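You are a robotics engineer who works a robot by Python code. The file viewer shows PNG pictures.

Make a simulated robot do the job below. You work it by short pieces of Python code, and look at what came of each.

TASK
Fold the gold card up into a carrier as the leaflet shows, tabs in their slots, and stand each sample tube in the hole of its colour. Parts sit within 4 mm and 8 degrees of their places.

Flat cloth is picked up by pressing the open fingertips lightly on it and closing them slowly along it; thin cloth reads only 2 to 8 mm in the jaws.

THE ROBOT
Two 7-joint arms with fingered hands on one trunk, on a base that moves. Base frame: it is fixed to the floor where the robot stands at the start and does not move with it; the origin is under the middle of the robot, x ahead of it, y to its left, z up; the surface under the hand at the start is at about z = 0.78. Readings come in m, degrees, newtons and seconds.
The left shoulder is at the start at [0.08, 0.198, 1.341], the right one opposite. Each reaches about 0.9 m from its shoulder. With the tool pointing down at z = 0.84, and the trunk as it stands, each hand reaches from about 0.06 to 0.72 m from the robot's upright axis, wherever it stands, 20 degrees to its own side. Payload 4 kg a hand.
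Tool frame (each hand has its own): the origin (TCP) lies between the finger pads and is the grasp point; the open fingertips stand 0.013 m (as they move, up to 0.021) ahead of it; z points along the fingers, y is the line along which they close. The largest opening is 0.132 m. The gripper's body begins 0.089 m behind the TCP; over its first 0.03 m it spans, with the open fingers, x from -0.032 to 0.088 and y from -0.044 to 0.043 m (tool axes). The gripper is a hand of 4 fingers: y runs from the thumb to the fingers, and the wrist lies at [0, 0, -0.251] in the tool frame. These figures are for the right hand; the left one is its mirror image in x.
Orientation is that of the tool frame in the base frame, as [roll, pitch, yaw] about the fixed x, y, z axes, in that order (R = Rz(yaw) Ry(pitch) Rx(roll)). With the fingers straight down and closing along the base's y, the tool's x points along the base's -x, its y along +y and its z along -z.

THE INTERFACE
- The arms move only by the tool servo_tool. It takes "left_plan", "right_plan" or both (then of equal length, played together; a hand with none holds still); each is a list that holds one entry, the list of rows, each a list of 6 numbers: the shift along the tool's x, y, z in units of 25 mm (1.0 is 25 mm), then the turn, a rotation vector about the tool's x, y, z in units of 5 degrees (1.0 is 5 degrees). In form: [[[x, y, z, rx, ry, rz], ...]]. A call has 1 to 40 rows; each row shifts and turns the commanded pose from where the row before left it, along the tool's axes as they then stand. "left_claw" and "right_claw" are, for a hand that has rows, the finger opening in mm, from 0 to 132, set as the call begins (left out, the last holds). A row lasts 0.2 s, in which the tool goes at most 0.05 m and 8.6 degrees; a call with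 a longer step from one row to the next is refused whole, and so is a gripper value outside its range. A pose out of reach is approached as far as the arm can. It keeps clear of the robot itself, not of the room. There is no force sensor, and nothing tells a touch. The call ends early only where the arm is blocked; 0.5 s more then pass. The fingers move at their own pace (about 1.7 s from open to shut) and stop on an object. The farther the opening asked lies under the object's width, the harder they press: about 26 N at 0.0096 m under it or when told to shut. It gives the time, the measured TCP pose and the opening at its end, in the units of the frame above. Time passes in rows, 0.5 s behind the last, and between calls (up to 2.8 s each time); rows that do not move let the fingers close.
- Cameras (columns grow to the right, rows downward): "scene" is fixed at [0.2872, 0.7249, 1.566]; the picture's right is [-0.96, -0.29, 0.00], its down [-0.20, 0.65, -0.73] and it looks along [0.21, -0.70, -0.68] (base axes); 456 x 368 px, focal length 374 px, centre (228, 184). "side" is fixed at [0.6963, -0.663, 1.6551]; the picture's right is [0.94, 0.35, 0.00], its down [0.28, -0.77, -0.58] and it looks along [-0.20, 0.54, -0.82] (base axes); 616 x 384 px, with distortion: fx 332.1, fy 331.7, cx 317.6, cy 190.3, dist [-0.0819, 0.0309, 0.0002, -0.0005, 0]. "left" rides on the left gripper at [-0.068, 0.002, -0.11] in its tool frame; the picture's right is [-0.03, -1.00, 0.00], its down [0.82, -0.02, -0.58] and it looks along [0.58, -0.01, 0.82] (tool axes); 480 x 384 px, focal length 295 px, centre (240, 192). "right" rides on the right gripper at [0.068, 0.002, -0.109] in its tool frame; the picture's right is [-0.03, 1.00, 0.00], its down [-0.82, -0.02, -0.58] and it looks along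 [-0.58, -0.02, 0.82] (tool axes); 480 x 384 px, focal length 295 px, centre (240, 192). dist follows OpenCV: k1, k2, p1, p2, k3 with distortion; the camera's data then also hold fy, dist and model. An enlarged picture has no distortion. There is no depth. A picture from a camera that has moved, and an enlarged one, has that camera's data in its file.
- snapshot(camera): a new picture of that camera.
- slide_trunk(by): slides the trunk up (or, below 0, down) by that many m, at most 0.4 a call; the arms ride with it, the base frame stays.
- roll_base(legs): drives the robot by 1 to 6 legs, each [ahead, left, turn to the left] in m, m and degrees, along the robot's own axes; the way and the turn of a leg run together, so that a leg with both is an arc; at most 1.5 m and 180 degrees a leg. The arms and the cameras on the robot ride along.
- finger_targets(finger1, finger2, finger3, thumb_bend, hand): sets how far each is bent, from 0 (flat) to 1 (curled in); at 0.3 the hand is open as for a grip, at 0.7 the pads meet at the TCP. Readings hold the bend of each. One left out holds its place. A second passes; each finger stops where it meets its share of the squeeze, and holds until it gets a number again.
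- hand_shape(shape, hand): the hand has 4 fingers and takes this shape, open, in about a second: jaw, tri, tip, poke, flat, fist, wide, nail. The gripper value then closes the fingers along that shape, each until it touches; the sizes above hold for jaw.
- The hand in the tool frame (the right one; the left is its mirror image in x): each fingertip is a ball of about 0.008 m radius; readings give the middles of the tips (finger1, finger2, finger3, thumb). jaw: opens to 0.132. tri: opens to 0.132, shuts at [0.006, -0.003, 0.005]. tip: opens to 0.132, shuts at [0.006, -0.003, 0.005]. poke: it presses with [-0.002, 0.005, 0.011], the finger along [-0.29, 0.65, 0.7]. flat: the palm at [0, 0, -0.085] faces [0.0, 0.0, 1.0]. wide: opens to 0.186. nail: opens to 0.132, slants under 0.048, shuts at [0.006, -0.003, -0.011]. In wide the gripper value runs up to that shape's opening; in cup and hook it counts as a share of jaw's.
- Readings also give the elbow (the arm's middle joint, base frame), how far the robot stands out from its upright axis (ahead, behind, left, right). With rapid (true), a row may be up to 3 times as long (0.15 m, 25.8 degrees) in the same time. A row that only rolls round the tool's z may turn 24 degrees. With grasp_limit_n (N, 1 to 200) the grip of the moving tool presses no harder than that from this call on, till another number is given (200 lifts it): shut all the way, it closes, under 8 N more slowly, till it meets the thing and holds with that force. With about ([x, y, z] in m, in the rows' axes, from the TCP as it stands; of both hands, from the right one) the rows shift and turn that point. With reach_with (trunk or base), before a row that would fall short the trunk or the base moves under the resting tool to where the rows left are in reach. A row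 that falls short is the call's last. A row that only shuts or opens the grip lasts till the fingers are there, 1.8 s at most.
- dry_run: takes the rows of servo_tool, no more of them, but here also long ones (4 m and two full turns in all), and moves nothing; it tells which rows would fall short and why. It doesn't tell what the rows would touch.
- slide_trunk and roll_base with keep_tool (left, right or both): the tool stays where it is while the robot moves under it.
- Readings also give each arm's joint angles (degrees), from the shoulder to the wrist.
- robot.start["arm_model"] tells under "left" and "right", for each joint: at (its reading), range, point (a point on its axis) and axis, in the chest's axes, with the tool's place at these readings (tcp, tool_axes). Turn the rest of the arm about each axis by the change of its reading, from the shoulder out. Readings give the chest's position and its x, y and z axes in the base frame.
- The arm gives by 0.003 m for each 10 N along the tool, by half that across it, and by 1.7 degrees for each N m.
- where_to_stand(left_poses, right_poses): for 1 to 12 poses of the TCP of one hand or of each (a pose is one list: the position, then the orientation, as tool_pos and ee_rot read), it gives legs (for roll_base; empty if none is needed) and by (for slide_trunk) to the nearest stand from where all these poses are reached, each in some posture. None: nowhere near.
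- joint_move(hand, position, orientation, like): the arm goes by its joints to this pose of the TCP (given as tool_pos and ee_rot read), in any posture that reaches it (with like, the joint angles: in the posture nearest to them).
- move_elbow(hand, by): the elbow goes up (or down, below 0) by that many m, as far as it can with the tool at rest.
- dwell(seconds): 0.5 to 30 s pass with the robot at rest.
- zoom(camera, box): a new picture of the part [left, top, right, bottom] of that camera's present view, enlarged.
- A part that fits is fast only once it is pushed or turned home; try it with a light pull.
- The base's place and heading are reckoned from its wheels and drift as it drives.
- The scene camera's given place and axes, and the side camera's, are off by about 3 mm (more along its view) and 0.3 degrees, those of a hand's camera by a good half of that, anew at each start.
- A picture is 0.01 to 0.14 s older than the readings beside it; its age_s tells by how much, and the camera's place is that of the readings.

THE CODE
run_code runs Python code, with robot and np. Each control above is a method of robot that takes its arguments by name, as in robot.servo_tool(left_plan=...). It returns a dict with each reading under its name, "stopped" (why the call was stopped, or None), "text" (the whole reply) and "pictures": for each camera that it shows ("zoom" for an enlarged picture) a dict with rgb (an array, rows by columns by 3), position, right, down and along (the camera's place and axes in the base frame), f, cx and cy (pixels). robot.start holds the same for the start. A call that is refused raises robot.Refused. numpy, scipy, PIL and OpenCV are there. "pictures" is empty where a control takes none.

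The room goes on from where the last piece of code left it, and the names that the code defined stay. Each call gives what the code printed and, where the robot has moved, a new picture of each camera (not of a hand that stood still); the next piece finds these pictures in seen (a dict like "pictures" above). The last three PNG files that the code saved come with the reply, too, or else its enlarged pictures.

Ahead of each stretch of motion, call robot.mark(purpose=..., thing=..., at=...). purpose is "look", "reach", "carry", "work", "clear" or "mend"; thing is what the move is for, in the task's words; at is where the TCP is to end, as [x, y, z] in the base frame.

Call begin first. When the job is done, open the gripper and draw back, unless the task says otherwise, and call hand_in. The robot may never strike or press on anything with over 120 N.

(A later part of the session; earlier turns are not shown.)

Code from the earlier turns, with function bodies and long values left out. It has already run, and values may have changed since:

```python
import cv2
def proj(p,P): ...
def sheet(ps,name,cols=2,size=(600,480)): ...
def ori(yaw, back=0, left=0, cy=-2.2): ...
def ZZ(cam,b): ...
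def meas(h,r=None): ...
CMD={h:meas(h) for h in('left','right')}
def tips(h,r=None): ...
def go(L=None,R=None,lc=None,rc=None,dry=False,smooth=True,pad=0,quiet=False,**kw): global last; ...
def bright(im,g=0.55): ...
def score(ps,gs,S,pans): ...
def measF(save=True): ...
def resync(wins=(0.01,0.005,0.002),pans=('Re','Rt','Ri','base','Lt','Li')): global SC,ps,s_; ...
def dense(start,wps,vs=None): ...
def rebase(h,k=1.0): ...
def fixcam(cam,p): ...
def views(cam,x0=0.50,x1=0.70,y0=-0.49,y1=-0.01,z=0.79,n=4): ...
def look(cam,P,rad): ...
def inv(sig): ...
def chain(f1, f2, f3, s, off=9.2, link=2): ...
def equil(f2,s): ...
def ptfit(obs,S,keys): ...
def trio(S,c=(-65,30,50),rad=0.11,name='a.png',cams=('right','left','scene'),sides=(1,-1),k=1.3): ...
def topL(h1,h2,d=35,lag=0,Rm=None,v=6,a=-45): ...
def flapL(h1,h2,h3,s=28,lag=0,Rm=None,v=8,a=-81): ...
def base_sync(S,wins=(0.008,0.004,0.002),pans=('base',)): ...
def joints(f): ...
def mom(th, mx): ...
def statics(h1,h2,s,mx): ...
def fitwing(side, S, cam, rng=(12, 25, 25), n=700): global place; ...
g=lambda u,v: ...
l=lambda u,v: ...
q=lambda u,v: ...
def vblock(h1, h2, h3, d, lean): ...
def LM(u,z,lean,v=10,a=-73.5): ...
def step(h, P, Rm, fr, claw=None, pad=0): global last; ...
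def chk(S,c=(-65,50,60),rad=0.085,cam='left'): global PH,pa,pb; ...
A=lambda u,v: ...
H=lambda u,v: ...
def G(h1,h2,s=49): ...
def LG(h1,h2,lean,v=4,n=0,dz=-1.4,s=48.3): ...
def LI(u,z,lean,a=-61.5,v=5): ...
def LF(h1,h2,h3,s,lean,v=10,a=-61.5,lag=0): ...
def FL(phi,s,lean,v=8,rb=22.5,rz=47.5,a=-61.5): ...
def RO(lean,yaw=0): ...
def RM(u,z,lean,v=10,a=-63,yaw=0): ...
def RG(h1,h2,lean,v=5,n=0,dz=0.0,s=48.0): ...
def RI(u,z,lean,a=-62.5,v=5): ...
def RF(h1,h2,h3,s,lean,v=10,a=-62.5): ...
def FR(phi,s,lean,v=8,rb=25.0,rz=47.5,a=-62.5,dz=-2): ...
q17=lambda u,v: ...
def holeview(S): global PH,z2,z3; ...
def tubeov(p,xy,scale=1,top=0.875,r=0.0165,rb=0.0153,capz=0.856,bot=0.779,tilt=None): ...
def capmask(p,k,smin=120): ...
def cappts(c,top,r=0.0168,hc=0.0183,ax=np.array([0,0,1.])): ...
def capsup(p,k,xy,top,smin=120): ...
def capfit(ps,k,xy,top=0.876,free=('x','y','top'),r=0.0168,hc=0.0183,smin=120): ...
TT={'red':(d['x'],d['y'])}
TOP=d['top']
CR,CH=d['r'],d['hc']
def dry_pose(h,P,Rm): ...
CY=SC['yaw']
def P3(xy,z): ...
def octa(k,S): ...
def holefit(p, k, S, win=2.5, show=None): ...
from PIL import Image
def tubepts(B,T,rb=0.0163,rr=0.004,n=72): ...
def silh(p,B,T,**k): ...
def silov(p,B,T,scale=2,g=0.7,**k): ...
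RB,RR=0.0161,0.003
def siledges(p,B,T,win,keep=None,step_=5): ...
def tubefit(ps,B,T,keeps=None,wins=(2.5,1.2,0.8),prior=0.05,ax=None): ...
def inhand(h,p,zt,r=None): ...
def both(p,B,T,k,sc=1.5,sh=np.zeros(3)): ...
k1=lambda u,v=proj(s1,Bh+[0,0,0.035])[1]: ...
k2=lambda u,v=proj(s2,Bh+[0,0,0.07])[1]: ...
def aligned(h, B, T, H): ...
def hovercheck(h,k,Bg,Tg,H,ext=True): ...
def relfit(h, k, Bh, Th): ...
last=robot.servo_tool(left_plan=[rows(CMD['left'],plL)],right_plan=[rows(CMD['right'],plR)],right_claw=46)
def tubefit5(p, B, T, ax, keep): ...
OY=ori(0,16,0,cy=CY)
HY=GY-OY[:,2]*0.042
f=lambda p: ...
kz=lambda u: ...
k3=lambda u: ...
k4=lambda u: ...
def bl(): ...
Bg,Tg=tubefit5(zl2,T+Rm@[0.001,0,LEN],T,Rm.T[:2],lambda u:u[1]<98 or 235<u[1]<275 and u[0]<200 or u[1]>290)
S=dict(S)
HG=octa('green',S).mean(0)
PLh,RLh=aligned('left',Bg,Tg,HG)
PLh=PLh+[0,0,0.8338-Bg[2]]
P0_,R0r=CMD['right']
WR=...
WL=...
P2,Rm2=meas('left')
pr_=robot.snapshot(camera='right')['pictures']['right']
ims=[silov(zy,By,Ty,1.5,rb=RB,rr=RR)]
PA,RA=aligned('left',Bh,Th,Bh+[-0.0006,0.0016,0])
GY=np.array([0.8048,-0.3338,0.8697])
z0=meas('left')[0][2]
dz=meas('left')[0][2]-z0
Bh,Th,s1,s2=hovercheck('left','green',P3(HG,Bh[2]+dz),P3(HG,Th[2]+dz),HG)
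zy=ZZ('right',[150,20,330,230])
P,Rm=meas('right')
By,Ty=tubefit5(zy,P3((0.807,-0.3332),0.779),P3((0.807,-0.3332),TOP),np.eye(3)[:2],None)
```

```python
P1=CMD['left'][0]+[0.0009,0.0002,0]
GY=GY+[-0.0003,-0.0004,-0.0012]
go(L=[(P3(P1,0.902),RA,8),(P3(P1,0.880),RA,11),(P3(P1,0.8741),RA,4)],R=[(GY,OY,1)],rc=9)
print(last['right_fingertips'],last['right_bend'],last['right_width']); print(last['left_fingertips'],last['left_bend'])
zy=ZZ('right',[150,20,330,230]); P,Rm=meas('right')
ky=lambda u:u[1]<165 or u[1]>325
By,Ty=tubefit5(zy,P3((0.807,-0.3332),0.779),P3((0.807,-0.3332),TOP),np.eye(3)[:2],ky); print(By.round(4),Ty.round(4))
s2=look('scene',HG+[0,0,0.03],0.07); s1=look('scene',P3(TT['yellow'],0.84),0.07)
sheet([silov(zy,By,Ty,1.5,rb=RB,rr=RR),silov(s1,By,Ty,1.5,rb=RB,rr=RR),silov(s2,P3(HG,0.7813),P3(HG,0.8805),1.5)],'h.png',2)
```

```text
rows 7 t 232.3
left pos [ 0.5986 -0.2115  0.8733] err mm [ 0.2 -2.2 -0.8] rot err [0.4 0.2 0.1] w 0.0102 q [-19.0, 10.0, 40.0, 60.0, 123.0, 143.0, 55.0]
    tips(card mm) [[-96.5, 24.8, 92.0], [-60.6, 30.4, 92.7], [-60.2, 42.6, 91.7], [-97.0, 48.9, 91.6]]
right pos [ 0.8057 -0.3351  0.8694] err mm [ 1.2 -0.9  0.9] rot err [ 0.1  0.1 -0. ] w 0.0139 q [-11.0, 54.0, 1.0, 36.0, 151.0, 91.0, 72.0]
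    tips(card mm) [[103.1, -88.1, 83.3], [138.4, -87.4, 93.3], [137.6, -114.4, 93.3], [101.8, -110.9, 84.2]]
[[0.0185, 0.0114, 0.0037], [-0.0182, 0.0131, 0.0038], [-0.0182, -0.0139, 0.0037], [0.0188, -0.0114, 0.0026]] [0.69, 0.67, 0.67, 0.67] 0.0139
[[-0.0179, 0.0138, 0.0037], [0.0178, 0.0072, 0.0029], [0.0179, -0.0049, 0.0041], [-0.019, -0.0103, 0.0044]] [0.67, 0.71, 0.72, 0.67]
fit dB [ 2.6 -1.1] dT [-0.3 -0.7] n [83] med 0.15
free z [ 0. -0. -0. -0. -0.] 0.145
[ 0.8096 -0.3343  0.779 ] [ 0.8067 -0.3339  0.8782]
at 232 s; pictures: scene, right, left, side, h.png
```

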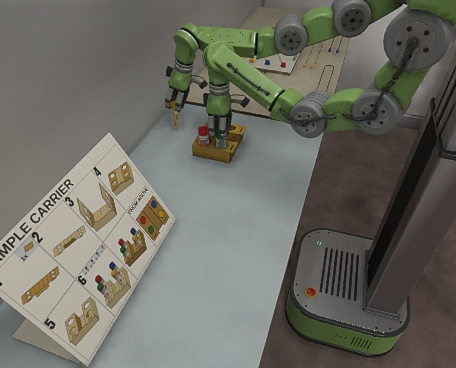

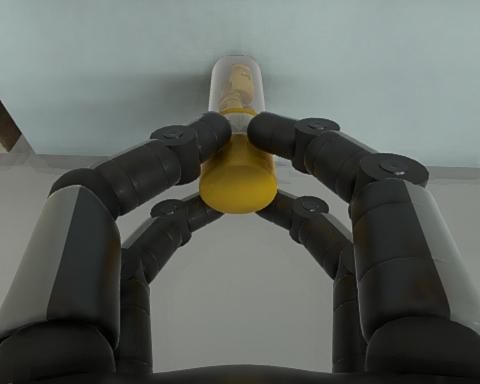

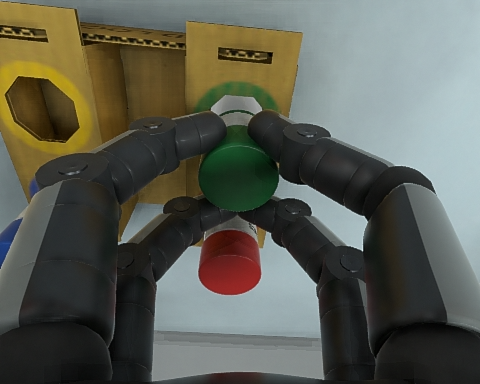

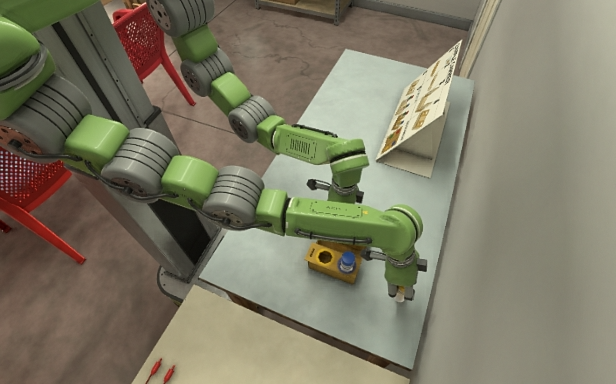

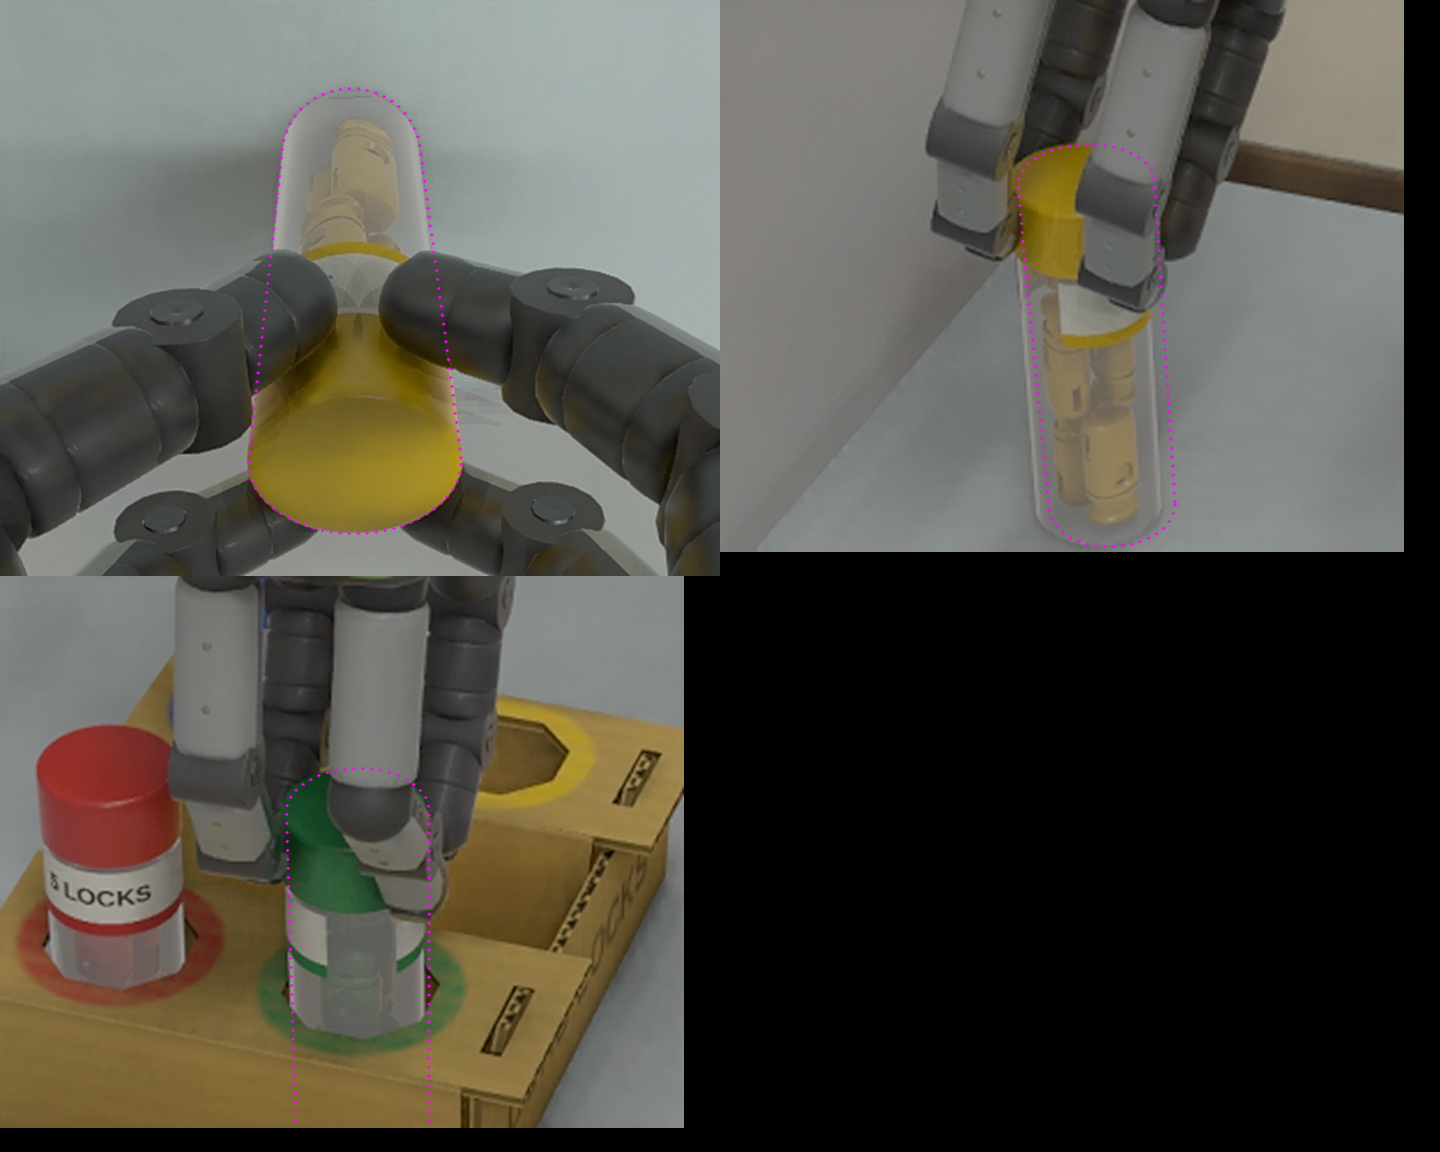

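```python
P0_=CMD['left'][0].copy()
robot.mark(purpose='clear',thing='green sample tube',at=P3(P0_,0.912).tolist())
last=robot.finger_targets(finger1=0.56,thumb_bend=0.56,hand='left'); print(last['time_s'],last['left_fingertips'],last['left_bend'])
if max(last['left_bend'][0],last['left_bend'][3])<0.62:
    last=robot.servo_tool(left_plan=[[[0]*6]],left_claw=44); print(last['time_s'],last['left_fingertips'],last['left_bend'])
s2=look('scene',HG+[0,0,0.03],0.07); zl2=ZZ('left',[120,40,360,232])
sheet([silov(s2,P3(HG,0.7813),P3(HG,0.8805),1.5),cv2.resize(bright(zl2['rgb'],.75),None,fx=1.5,fy=1.5)],'h.png',2)
```

```text
233.6 [[-0.0178, 0.0313, 0.0035], [0.0186, 0.0062, 0.0034], [0.0179, -0.0049, 0.0041], [-0.019, -0.0296, 0.0049]] [0.56, 0.71, 0.71, 0.56]
234.4 [[-0.0182, 0.0293, 0.0061], [0.0176, 0.0303, 0.006], [0.0181, -0.0296, 0.0063], [-0.0184, -0.0299, 0.0058]] [0.57, 0.57, 0.57, 0.57]
at 234 s; pictures: scene, left, side, h.png
```

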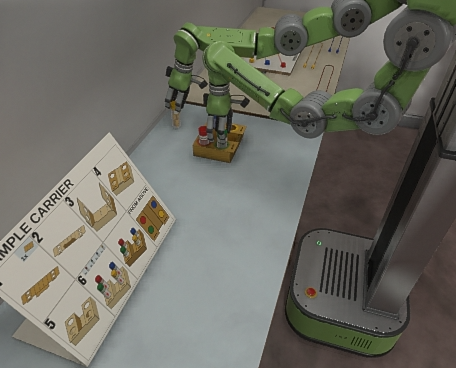

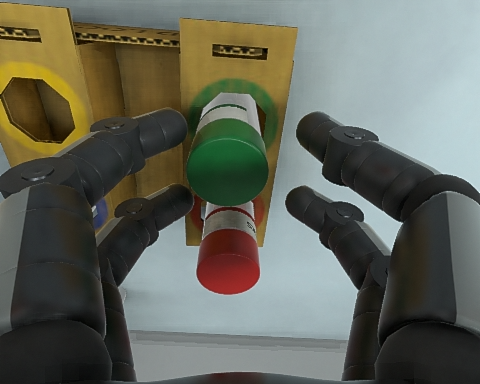

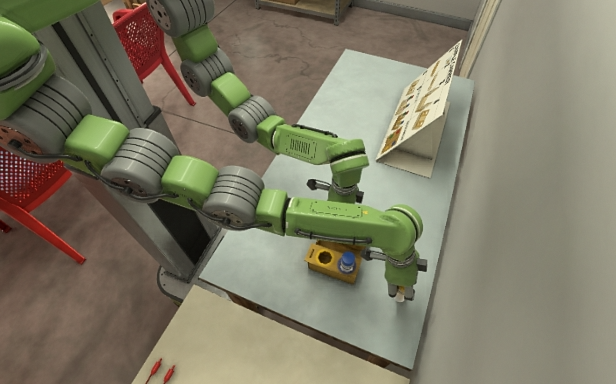

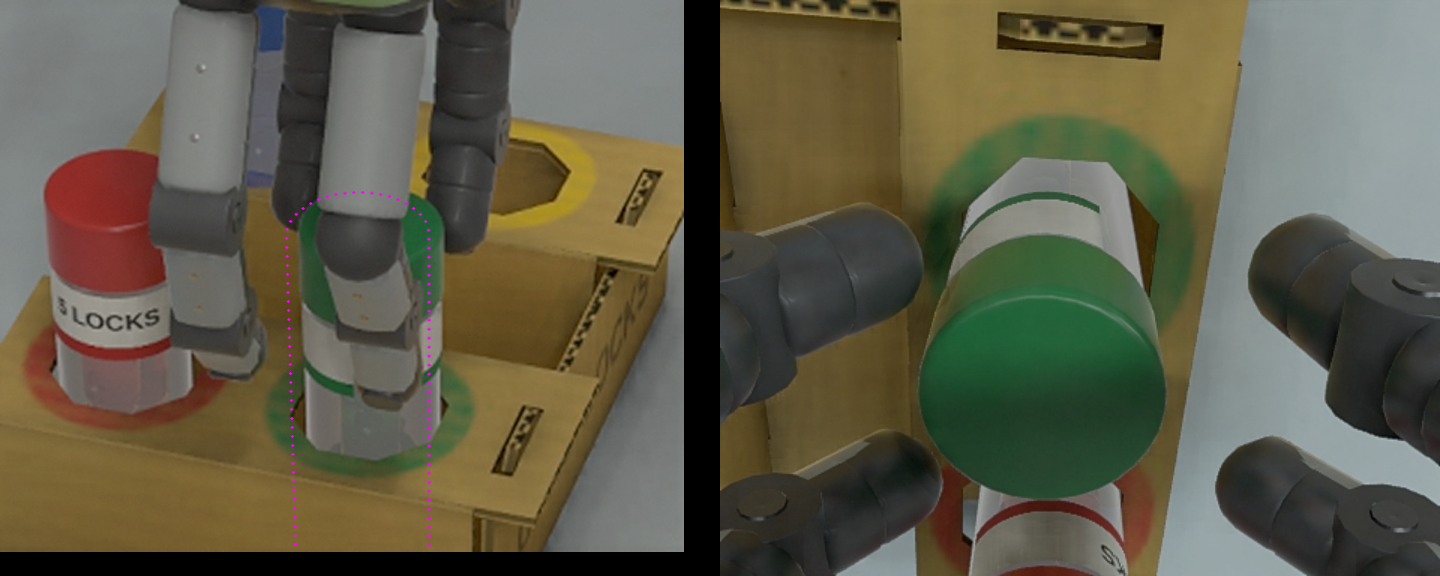

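```python
P0_,RLq=CMD['left']
robot.mark(purpose='carry',thing='yellow sample tube (left hand draws back)',at=[0.593,-0.318,0.925])
go(L=[(P0_+[-0.001,-0.002,0.012],RLq,8),(P3(P0_+[-0.003,-0.002,0],0.915),RLq,14)],R=[(GY+[-0.003,0,0.022],OY,6)])
print(last['right_fingertips'],last['right_bend'],last['right_width'])
Pp,Rp=P,Rm; zy=ZZ('right',[150,20,330,230]); P,Rm=meas('right')
By,Ty=tubefit5(zy,P+Rm@((By-Pp)@Rp),P+Rm@((Ty-Pp)@Rp),np.eye(3)[:2],ky); print(By.round(4),Ty.round(4))
s1=look('scene',(By+Ty)/2,0.07); s3=look('side',(By+Ty)/2,0.07)
sheet([silov(zy,By,Ty,1.5,rb=RB,rr=RR),silov(s1,By,Ty,1.5,rb=RB,rr=RR),silov(s3,By,Ty,1.5,rb=RB,rr=RR)],'h.png',2)
S3=dict(S); S3['x']-=0.001; S3['y']-=0.002
for cam in('scene','side'): holefit(look(cam,octa('yellow',S3).mean(0),0.035),'yellow',S3)
```

```text
rows 6 t 236.0
left pos [ 0.5962 -0.2131  0.9148] err mm [ 0.8 -1.8 -0.2] rot err [0.5 0.1 0.1] w 0.0431 q [-20.0, 8.0, 49.0, 56.0, 115.0, 152.0, 48.0]
    tips(card mm) [[-99.7, 7.9, 130.9], [-63.9, 6.0, 130.8], [-61.9, 65.9, 131.4], [-98.4, 67.1, 132.0]]
right pos [ 0.801  -0.3337  0.8912] err mm [-0.5  0.5  0.7] rot err [ 0.2  0.  -0. ] w 0.0139 q [-11.0, 51.0, 5.0, 41.0, 148.0, 98.0, 69.0]
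    tips(card mm) [[98.5, -86.4, 105.1], [133.9, -85.7, 115.1], [133.1, -112.7, 115.1], [97.1, -107.6, 105.7]]
[[0.0185, 0.0114, 0.0037], [-0.0182, 0.0131, 0.0038], [-0.0182, -0.0139, 0.0037], [0.0191, -0.0099, 0.0028]] [0.69, 0.68, 0.67, 0.67] 0.0139
fit dB [ 2.9 -2.5] dT [ 0.2 -1.9] n [74] med 0.16
free z [ 0. -0.  0. -0. -0.] 0.196
[ 0.8079 -0.3353  0.8008] [ 0.8023 -0.3344  0.8999]
yellow centre [ 0.5956 -0.3181  0.8272] shift [ 1.4 -0.7] grow -0.27 n 23 med 0.12
yellow centre [ 0.5954 -0.3168  0.8272] shift [1.2 0.6] grow 0.11 n 24 med 0.06
at 236 s; pictures: scene, right, left, side, h.png
```

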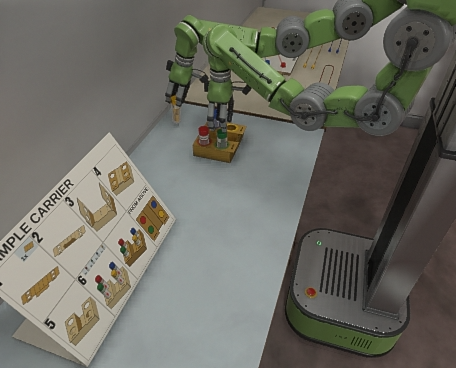

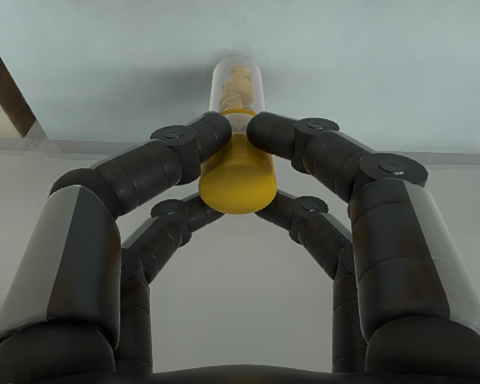

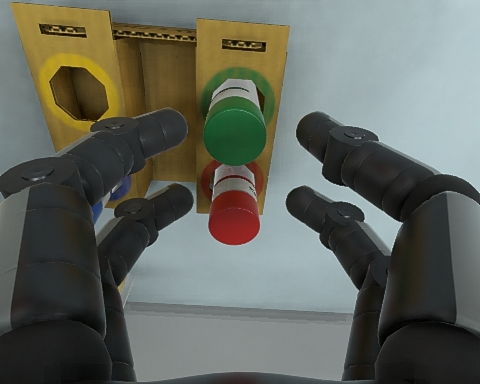

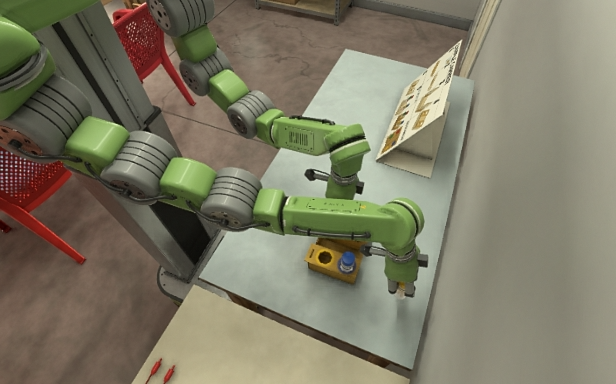

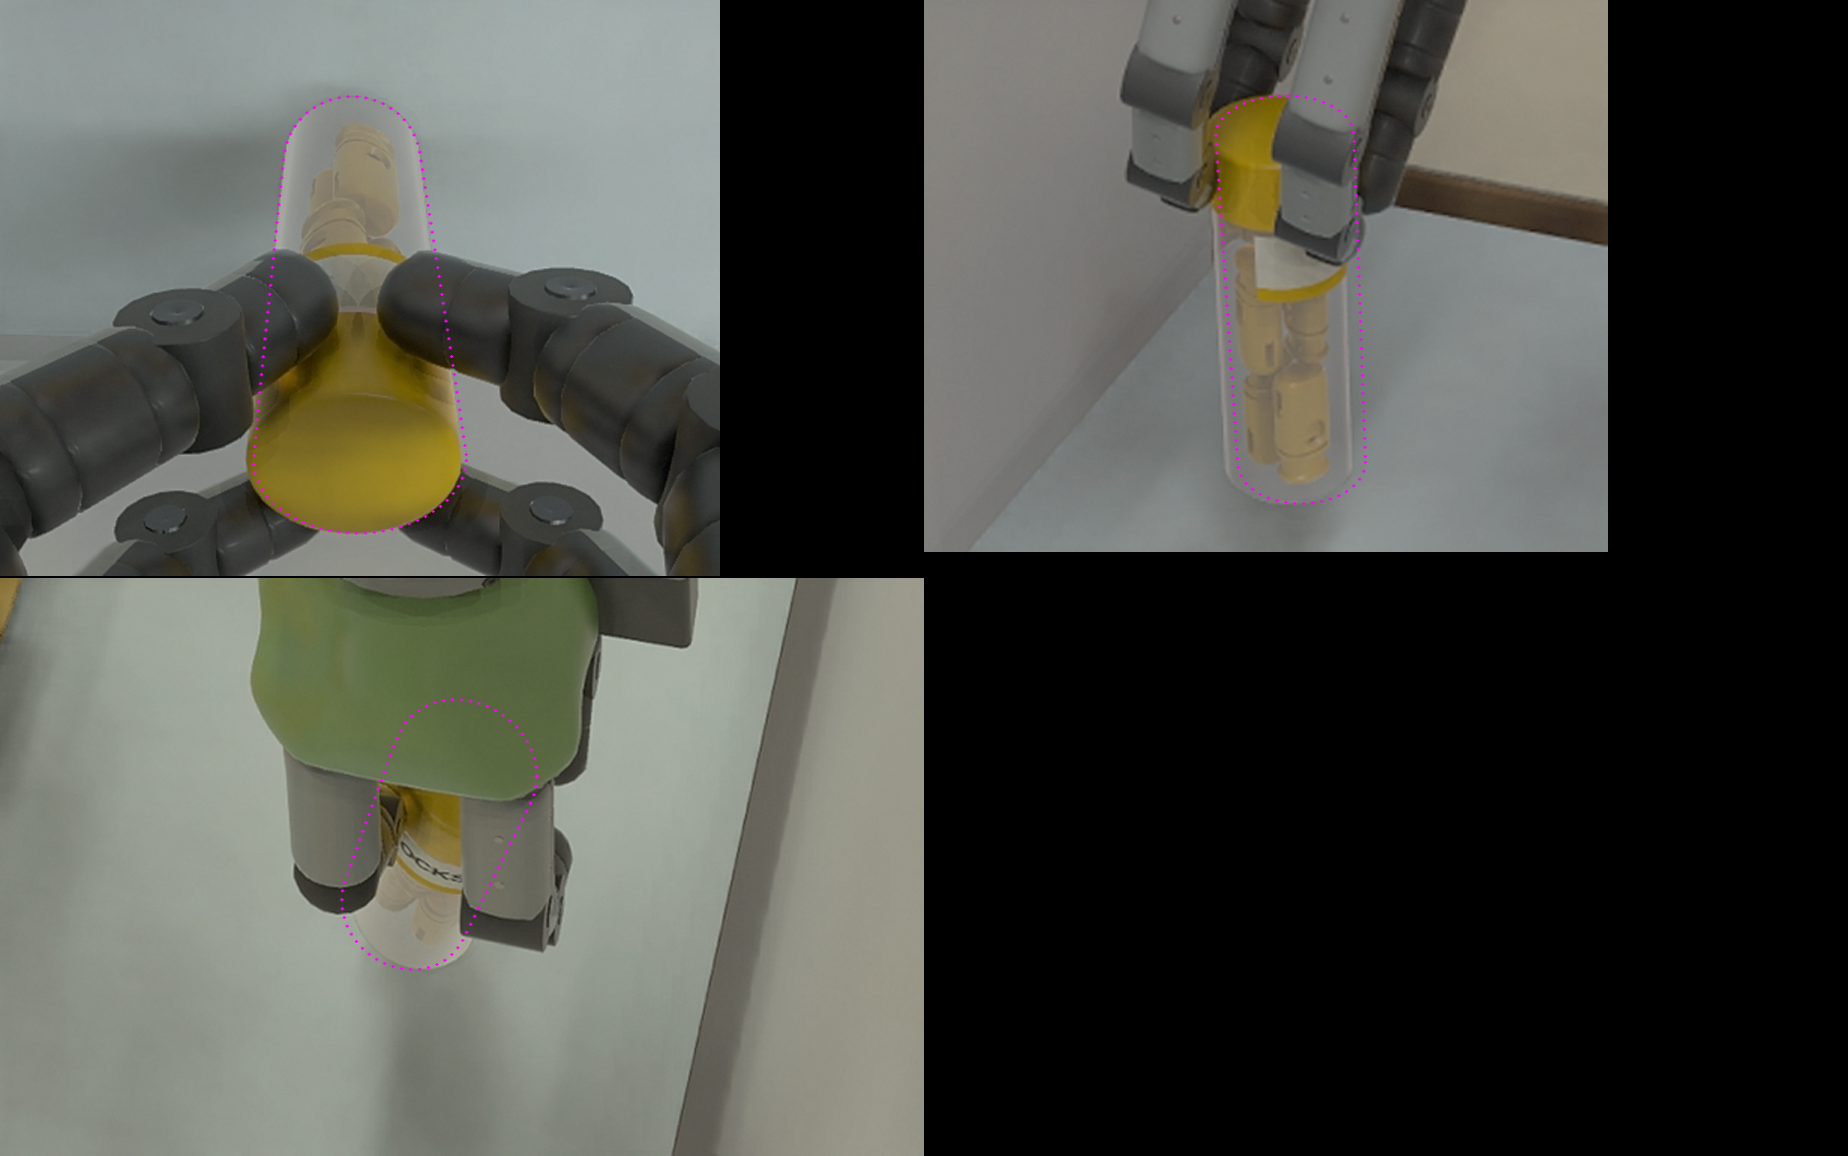

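```python
S=dict(S3); S['x']+=0.0012
HYo=octa('yellow',S).mean(0); print(HYo)
PRh,RRh=aligned('right',By+[0.001,0,0],Ty,HYo); PRh=PRh+[0,0,0.8345-By[2]]
OLr=ori(180,10,0,cy=CY)
WL=[(np.array([0.56,-0.185,0.945]),ori(180,3,0,cy=CY),22),(np.array([0.41,-0.06,0.965]),OLr,30)]
WR=[(np.array([0.775,-0.345,0.922]),RRh,22),(np.array([0.715,-0.366,0.942]),RRh,34),(np.array([0.65,-0.374,0.945]),RRh,34),(np.array([0.605,-0.35,0.942]),RRh,26),(PRh+[0,-0.006,0.008],RRh,18),(PRh,RRh,7)]
go(L=WL,R=WR,dry=True)
```

```text
[ 0.59535282 -0.31741747  0.8271637 ]
turn [ 0.5  3.8 -0. ] shift [-207.5   17.1    0.3]
13 every row is in reach
left fingertips at the last pose, as now bent (base frame): [[0.395, -0.093, 0.957], [0.43, -0.092, 0.965], [0.428, -0.032, 0.964], [0.392, -0.033, 0.958]]
right fingertips at the last pose, as now bent (base frame): [[0.577, -0.306, 0.918], [0.612, -0.303, 0.925], [0.614, -0.33, 0.925], [0.577, -0.327, 0.918]]
at 236 s; pictures: scene, side
```

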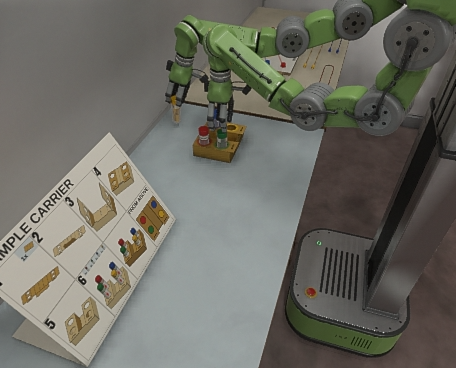

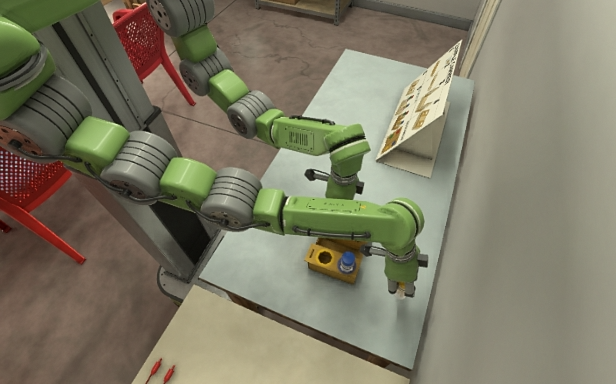

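```python
robot.mark(purpose='carry',thing='yellow sample tube (left hand draws back)',at=PRh.tolist())
Pp,Rp=meas('right')
go(L=WL,R=WR)
print(last['right_fingertips'],last['right_bend'],last['right_width'])
zy=ZZ('right',[150,20,330,230]); P,Rm=meas('right')
ky=lambda u:u[1]<165 or u[1]>300
Bh,Th=tubefit5(zy,P+Rm@((By-Pp)@Rp),P+Rm@((Ty-Pp)@Rp),np.eye(3)[:2],ky); print(Bh.round(4),Th.round(4))
Image.fromarray(silov(zy,Bh,Th,1.5,rb=RB,rr=RR)).save('h.png')
res,Be,Te=relfit('right','yellow',Bh,Th)
```

```text
rows 13 t 239.2
left pos [ 0.4109 -0.0631  0.9663] err mm [ 0.9 -3.1  1.3] rot err [ 0.4  0.  -0.1] w 0.0431 q [-3.0, -58.0, 78.0, 104.0, 114.0, 153.0, 30.0]
    tips(card mm) [[-272.6, 170.8, 179.4], [-237.4, 168.7, 185.7], [-235.0, 228.5, 185.9], [-271.0, 230.0, 180.1]]
right pos [ 0.5946 -0.3165  0.9266] err mm [0.6 0.6 2. ] rot err [ 0.1 -0.1  0. ] w 0.0139 q [-18.0, 6.0, 30.0, 89.0, 116.0, 150.0, 43.0]
    tips(card mm) [[-106.7, -54.4, 141.7], [-71.2, -55.2, 149.5], [-71.7, -79.4, 149.1], [-108.8, -75.4, 141.5]]
[[0.0185, 0.0114, 0.0037], [-0.0178, 0.0117, 0.0036], [-0.018, -0.0125, 0.0037], [0.02, -0.0097, 0.0033]] [0.69, 0.68, 0.68, 0.67] 0.0139
fit dB [ 2.8 -1. ] dT [-1.4 -2. ] n [88] med 0.08
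free z [ 0.  0.  0. -0.  0.] 0.077
[ 0.5984 -0.3184  0.8359] [ 0.5951 -0.3193  0.9352]
hand hole [ 0.5957 -0.3188  0.8272] n 18 med 0.05
side hole [ 0.5954 -0.3169  0.8272] n 25 med 0.06
scene hole [ 0.5957 -0.3185  0.8272] n 33 med 0.09
fit dB [0.5 1.4] dT [0.7 0.4] n [51, 77] med 0.15
ext [ 0.5989 -0.317   0.8359] [ 0.5958 -0.3189  0.9352] hand [ 0.5984 -0.3184  0.8359] [ 0.5951 -0.3193  0.9352]
at 239 s; pictures: scene, right, left, side, h.png, g.png
```

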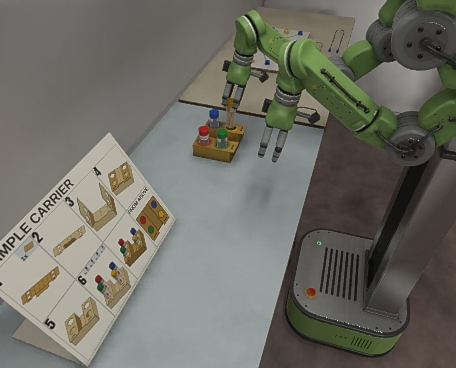

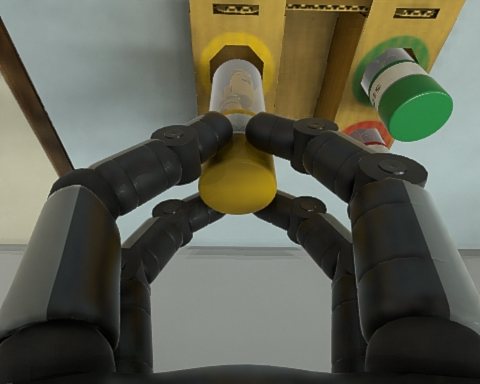

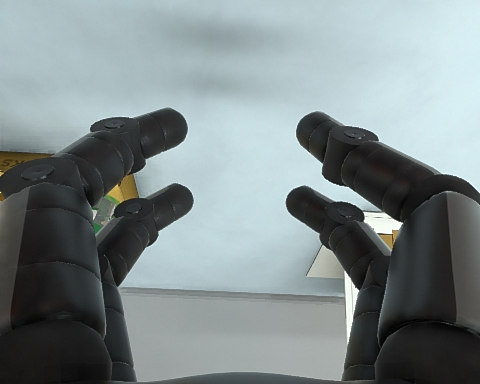

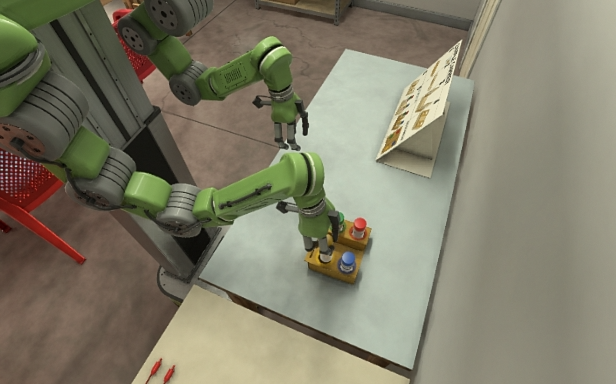

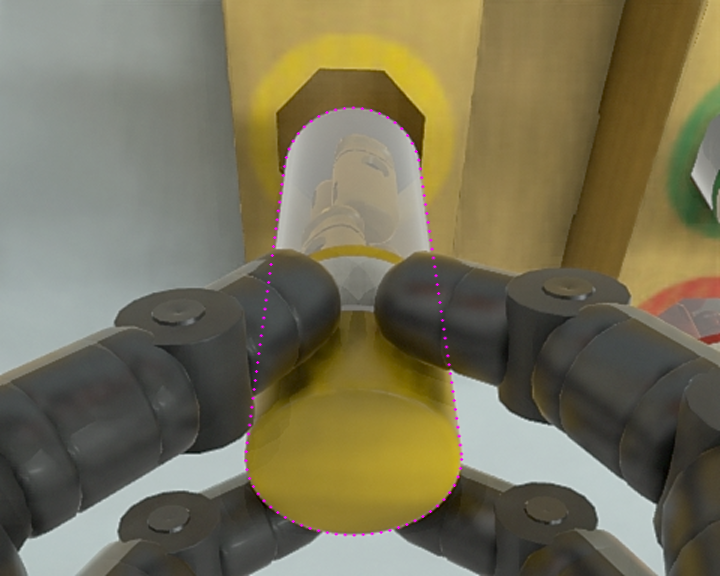

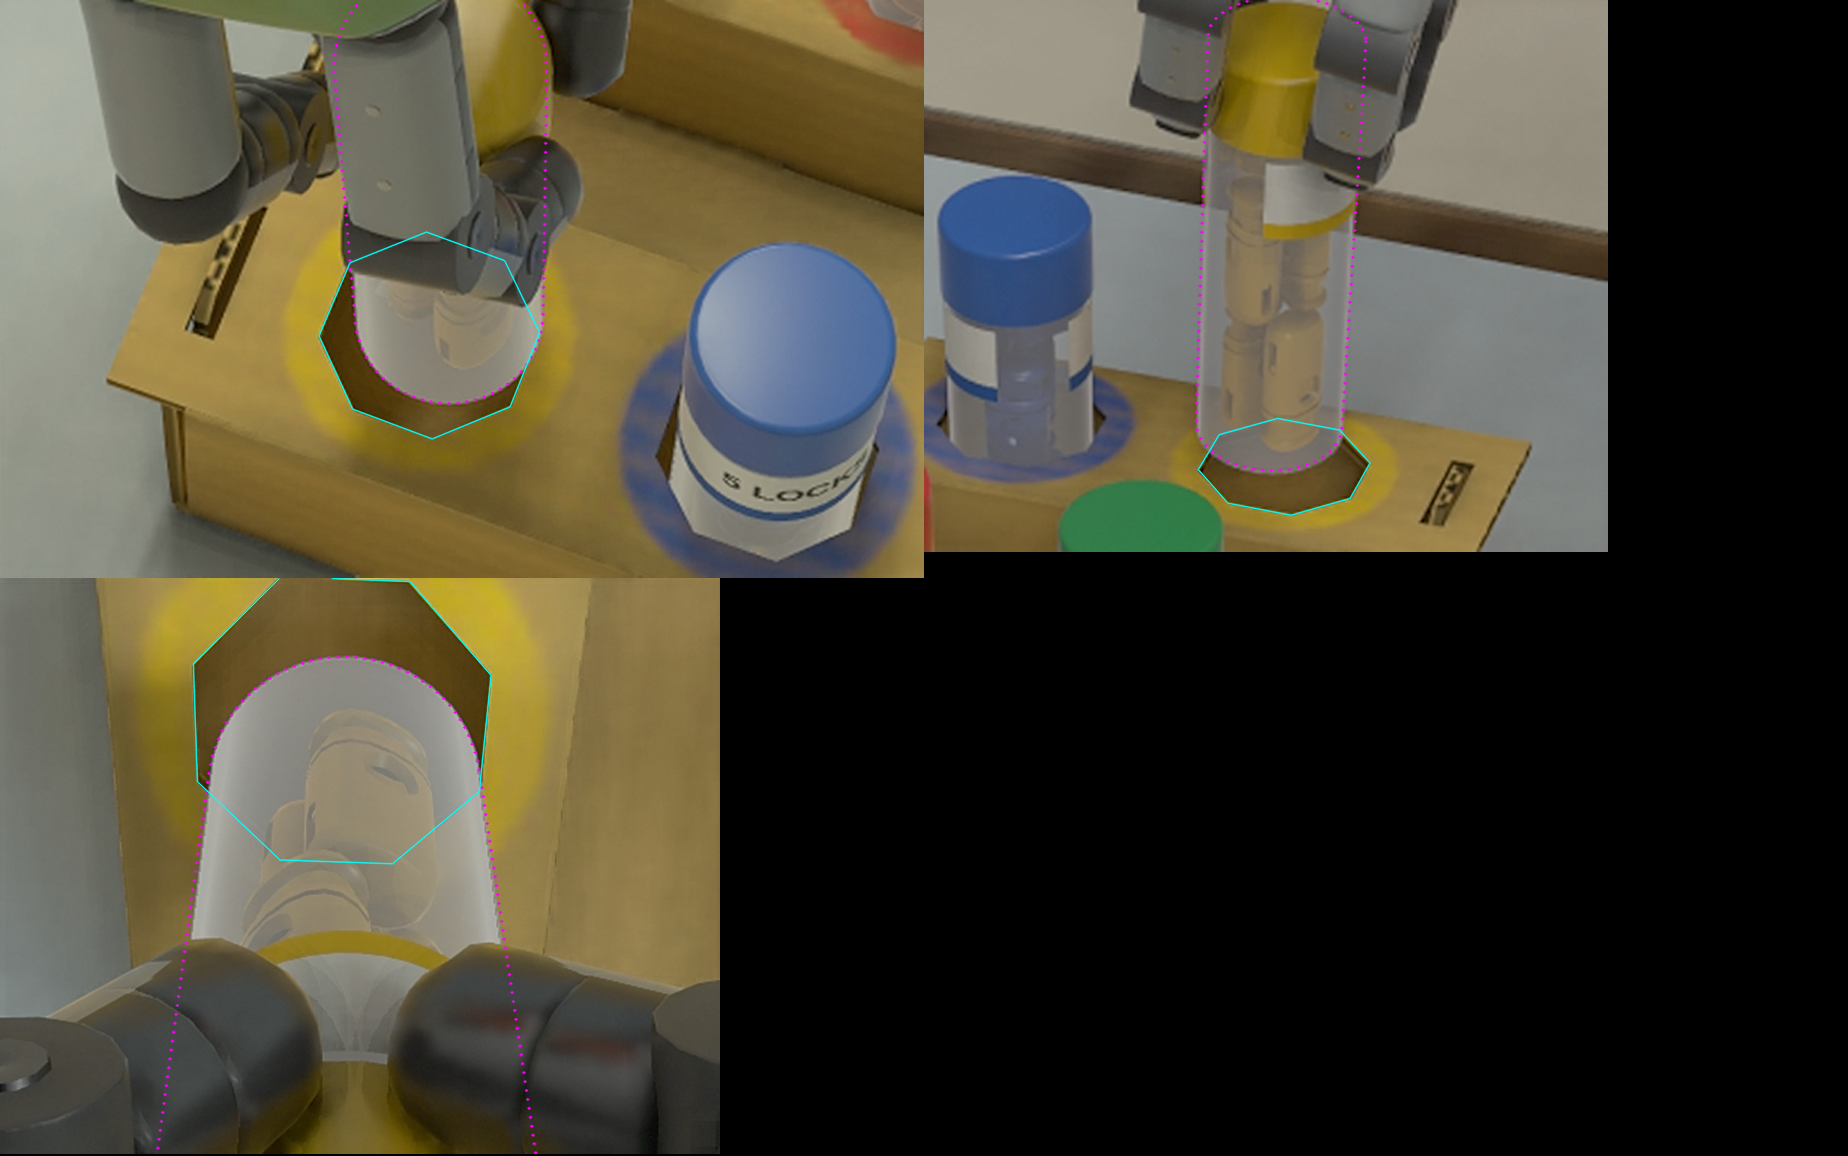

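```python
PA,RA=aligned('right',Bh+[0.0008,0,0],Th,Bh+[-0.0030,-0.0004,0])
robot.mark(purpose='carry',thing='yellow sample tube',at=(PA+[0,0,-0.054]).tolist())
Pp,Rp=meas('right'); Bp,Tp=Bh,Th
go(R=[(PA+[0,0,-0.003],RA,3,2),(PA+[0,0,-0.016],RA,5.5)])
zy=ZZ('right',[150,20,330,230]); P,Rm=meas('right')
Bh,Th=tubefit5(zy,P+Rm@((Bp-Pp)@Rp),P+Rm@((Tp-Pp)@Rp),np.eye(3)[:2],ky); print(Bh.round(4),Th.round(4))
res,Be,Te=relfit('right','yellow',Bh,Th)
```

```text
turn [-0.5  2.4  0. ] shift [-0.   0.4  0.1]
rows 7 t 241.6
right pos [ 0.5943 -0.3156  0.9104] err mm [0.4 1.1 1.7] rot err [-0.1 -0.2 -0.1] w 0.0139 q [-18.0, 8.0, 28.0, 86.0, 117.0, 148.0, 44.0]
    tips(card mm) [[-107.2, -53.5, 126.1], [-71.4, -54.3, 132.5], [-72.0, -78.5, 132.4], [-109.4, -74.5, 126.2]]
fit dB [0.1 0.1] dT [-1.9 -0.4] n [88] med 0.14
free z [ 0.5  0.   2.   0.1 -1.5] 0.072
[ 0.5952 -0.3186  0.8182] [ 0.5953 -0.3186  0.9176]
hand hole [ 0.5947 -0.3187  0.8272] n 4 med 0.04
side hole [ 0.5954 -0.3151  0.8272] n 5 med 0.05
scene hole [ 0.5956 -0.3181  0.8272] n 6 med 0.03
fit dB [0.4 1.8] dT [0.8 0.4] n [48, 72] med 0.16
ext [ 0.5955 -0.3168  0.8182] [ 0.5961 -0.3182  0.9176] hand [ 0.5952 -0.3186  0.8182] [ 0.5953 -0.3186  0.9176]
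at 242 s; pictures: scene, right, side, g.png
```

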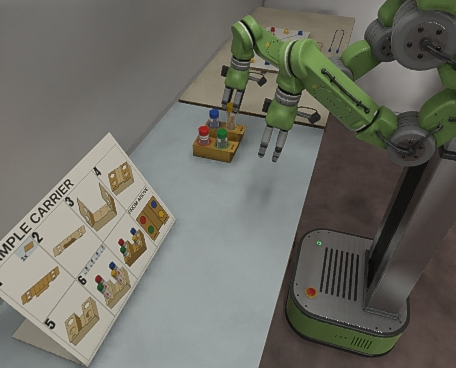

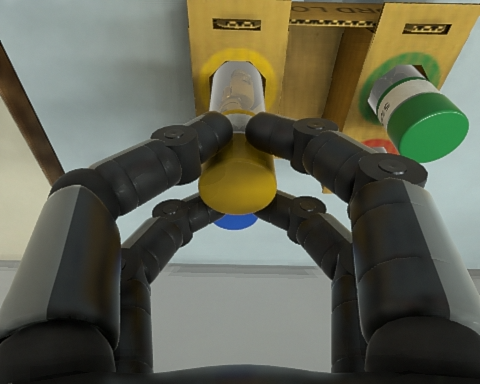

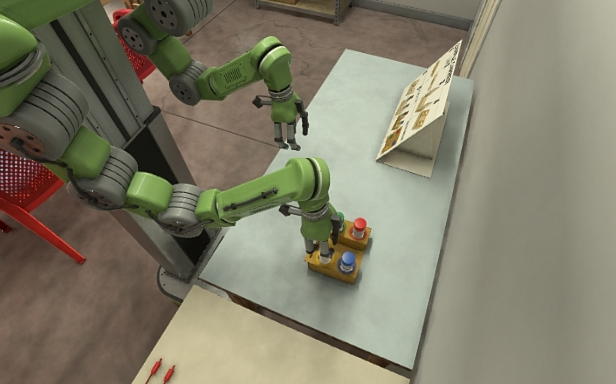

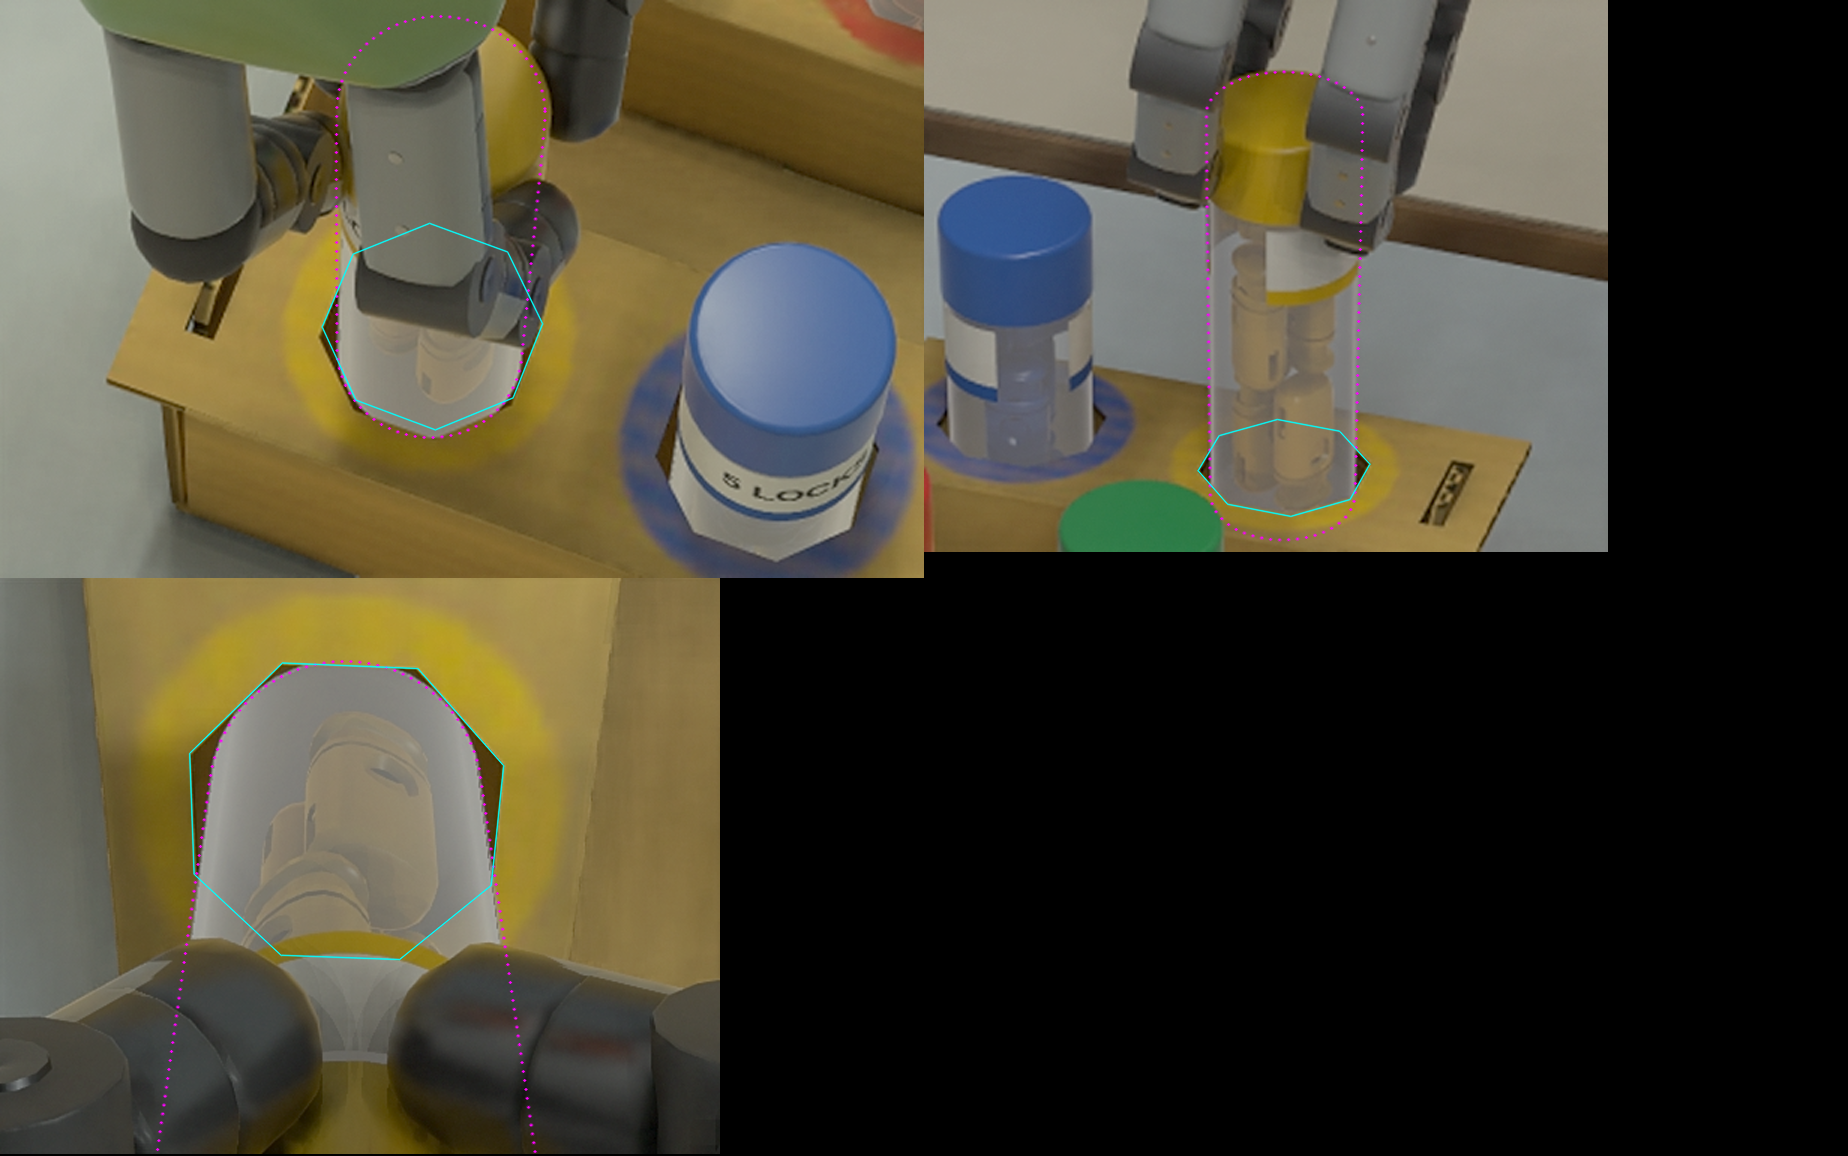

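```python
P1=CMD['right'][0].copy()
go(R=[(P1+[0,0,-0.010],RA,8),(P1+[0,0,-0.031],RA,11),(P1+[0,0,-0.0376],RA,4)])
s2=look('scene',HYo+[0,0,0.03],0.07); a1=silov(s2,P3(HYo,0.7813),P3(HYo,0.8805),1.5)
P0_=CMD['right'][0].copy()
robot.mark(purpose='clear',thing='yellow sample tube',at=P3(P0_,0.915).tolist())
last=robot.finger_targets(finger1=0.56,thumb_bend=0.56,hand='right'); print(last['time_s'],last['right_fingertips'],last['right_bend'])
if max(last['right_bend'][0],last['right_bend'][3])<0.62:
    last=robot.servo_tool(right_plan=[[[0]*6]],right_claw=46); print(last['time_s'],last['right_fingertips'],last['right_bend'])
s2=look('scene',HYo+[0,0,0.03],0.07); zl2=ZZ('right',[120,40,360,232])
sheet([a1,silov(s2,P3(HYo,0.7813),P3(HYo,0.8805),1.5),cv2.resize(bright(zl2['rgb'],.75),None,fx=1.5,fy=1.5)],'h.png',2)
```

```text
rows 7 t 243.3
right pos [ 0.5943 -0.3159  0.8724] err mm [0.4 0.8 1.3] rot err [-0.  -0.3 -0.1] w 0.0139 q [-18.0, 9.0, 21.0, 88.0, 125.0, 138.0, 52.0]
    tips(card mm) [[-107.2, -53.8, 88.1], [-71.5, -54.6, 94.5], [-72.0, -78.8, 94.4], [-109.4, -74.8, 88.1]]
244.6 [[0.0184, 0.03, 0.0036], [-0.0183, 0.0057, 0.0008], [-0.0179, -0.0072, 0.0021], [0.0191, -0.0314, 0.0046]] [0.57, 0.73, 0.71, 0.55]
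245.4 [[0.0176, 0.031, 0.0048], [-0.0179, 0.0304, 0.0056], [-0.0183, -0.0304, 0.0042], [0.0195, -0.0314, 0.0063]] [0.56, 0.56, 0.56, 0.57]
at 245 s; pictures: scene, right, side, h.png
```

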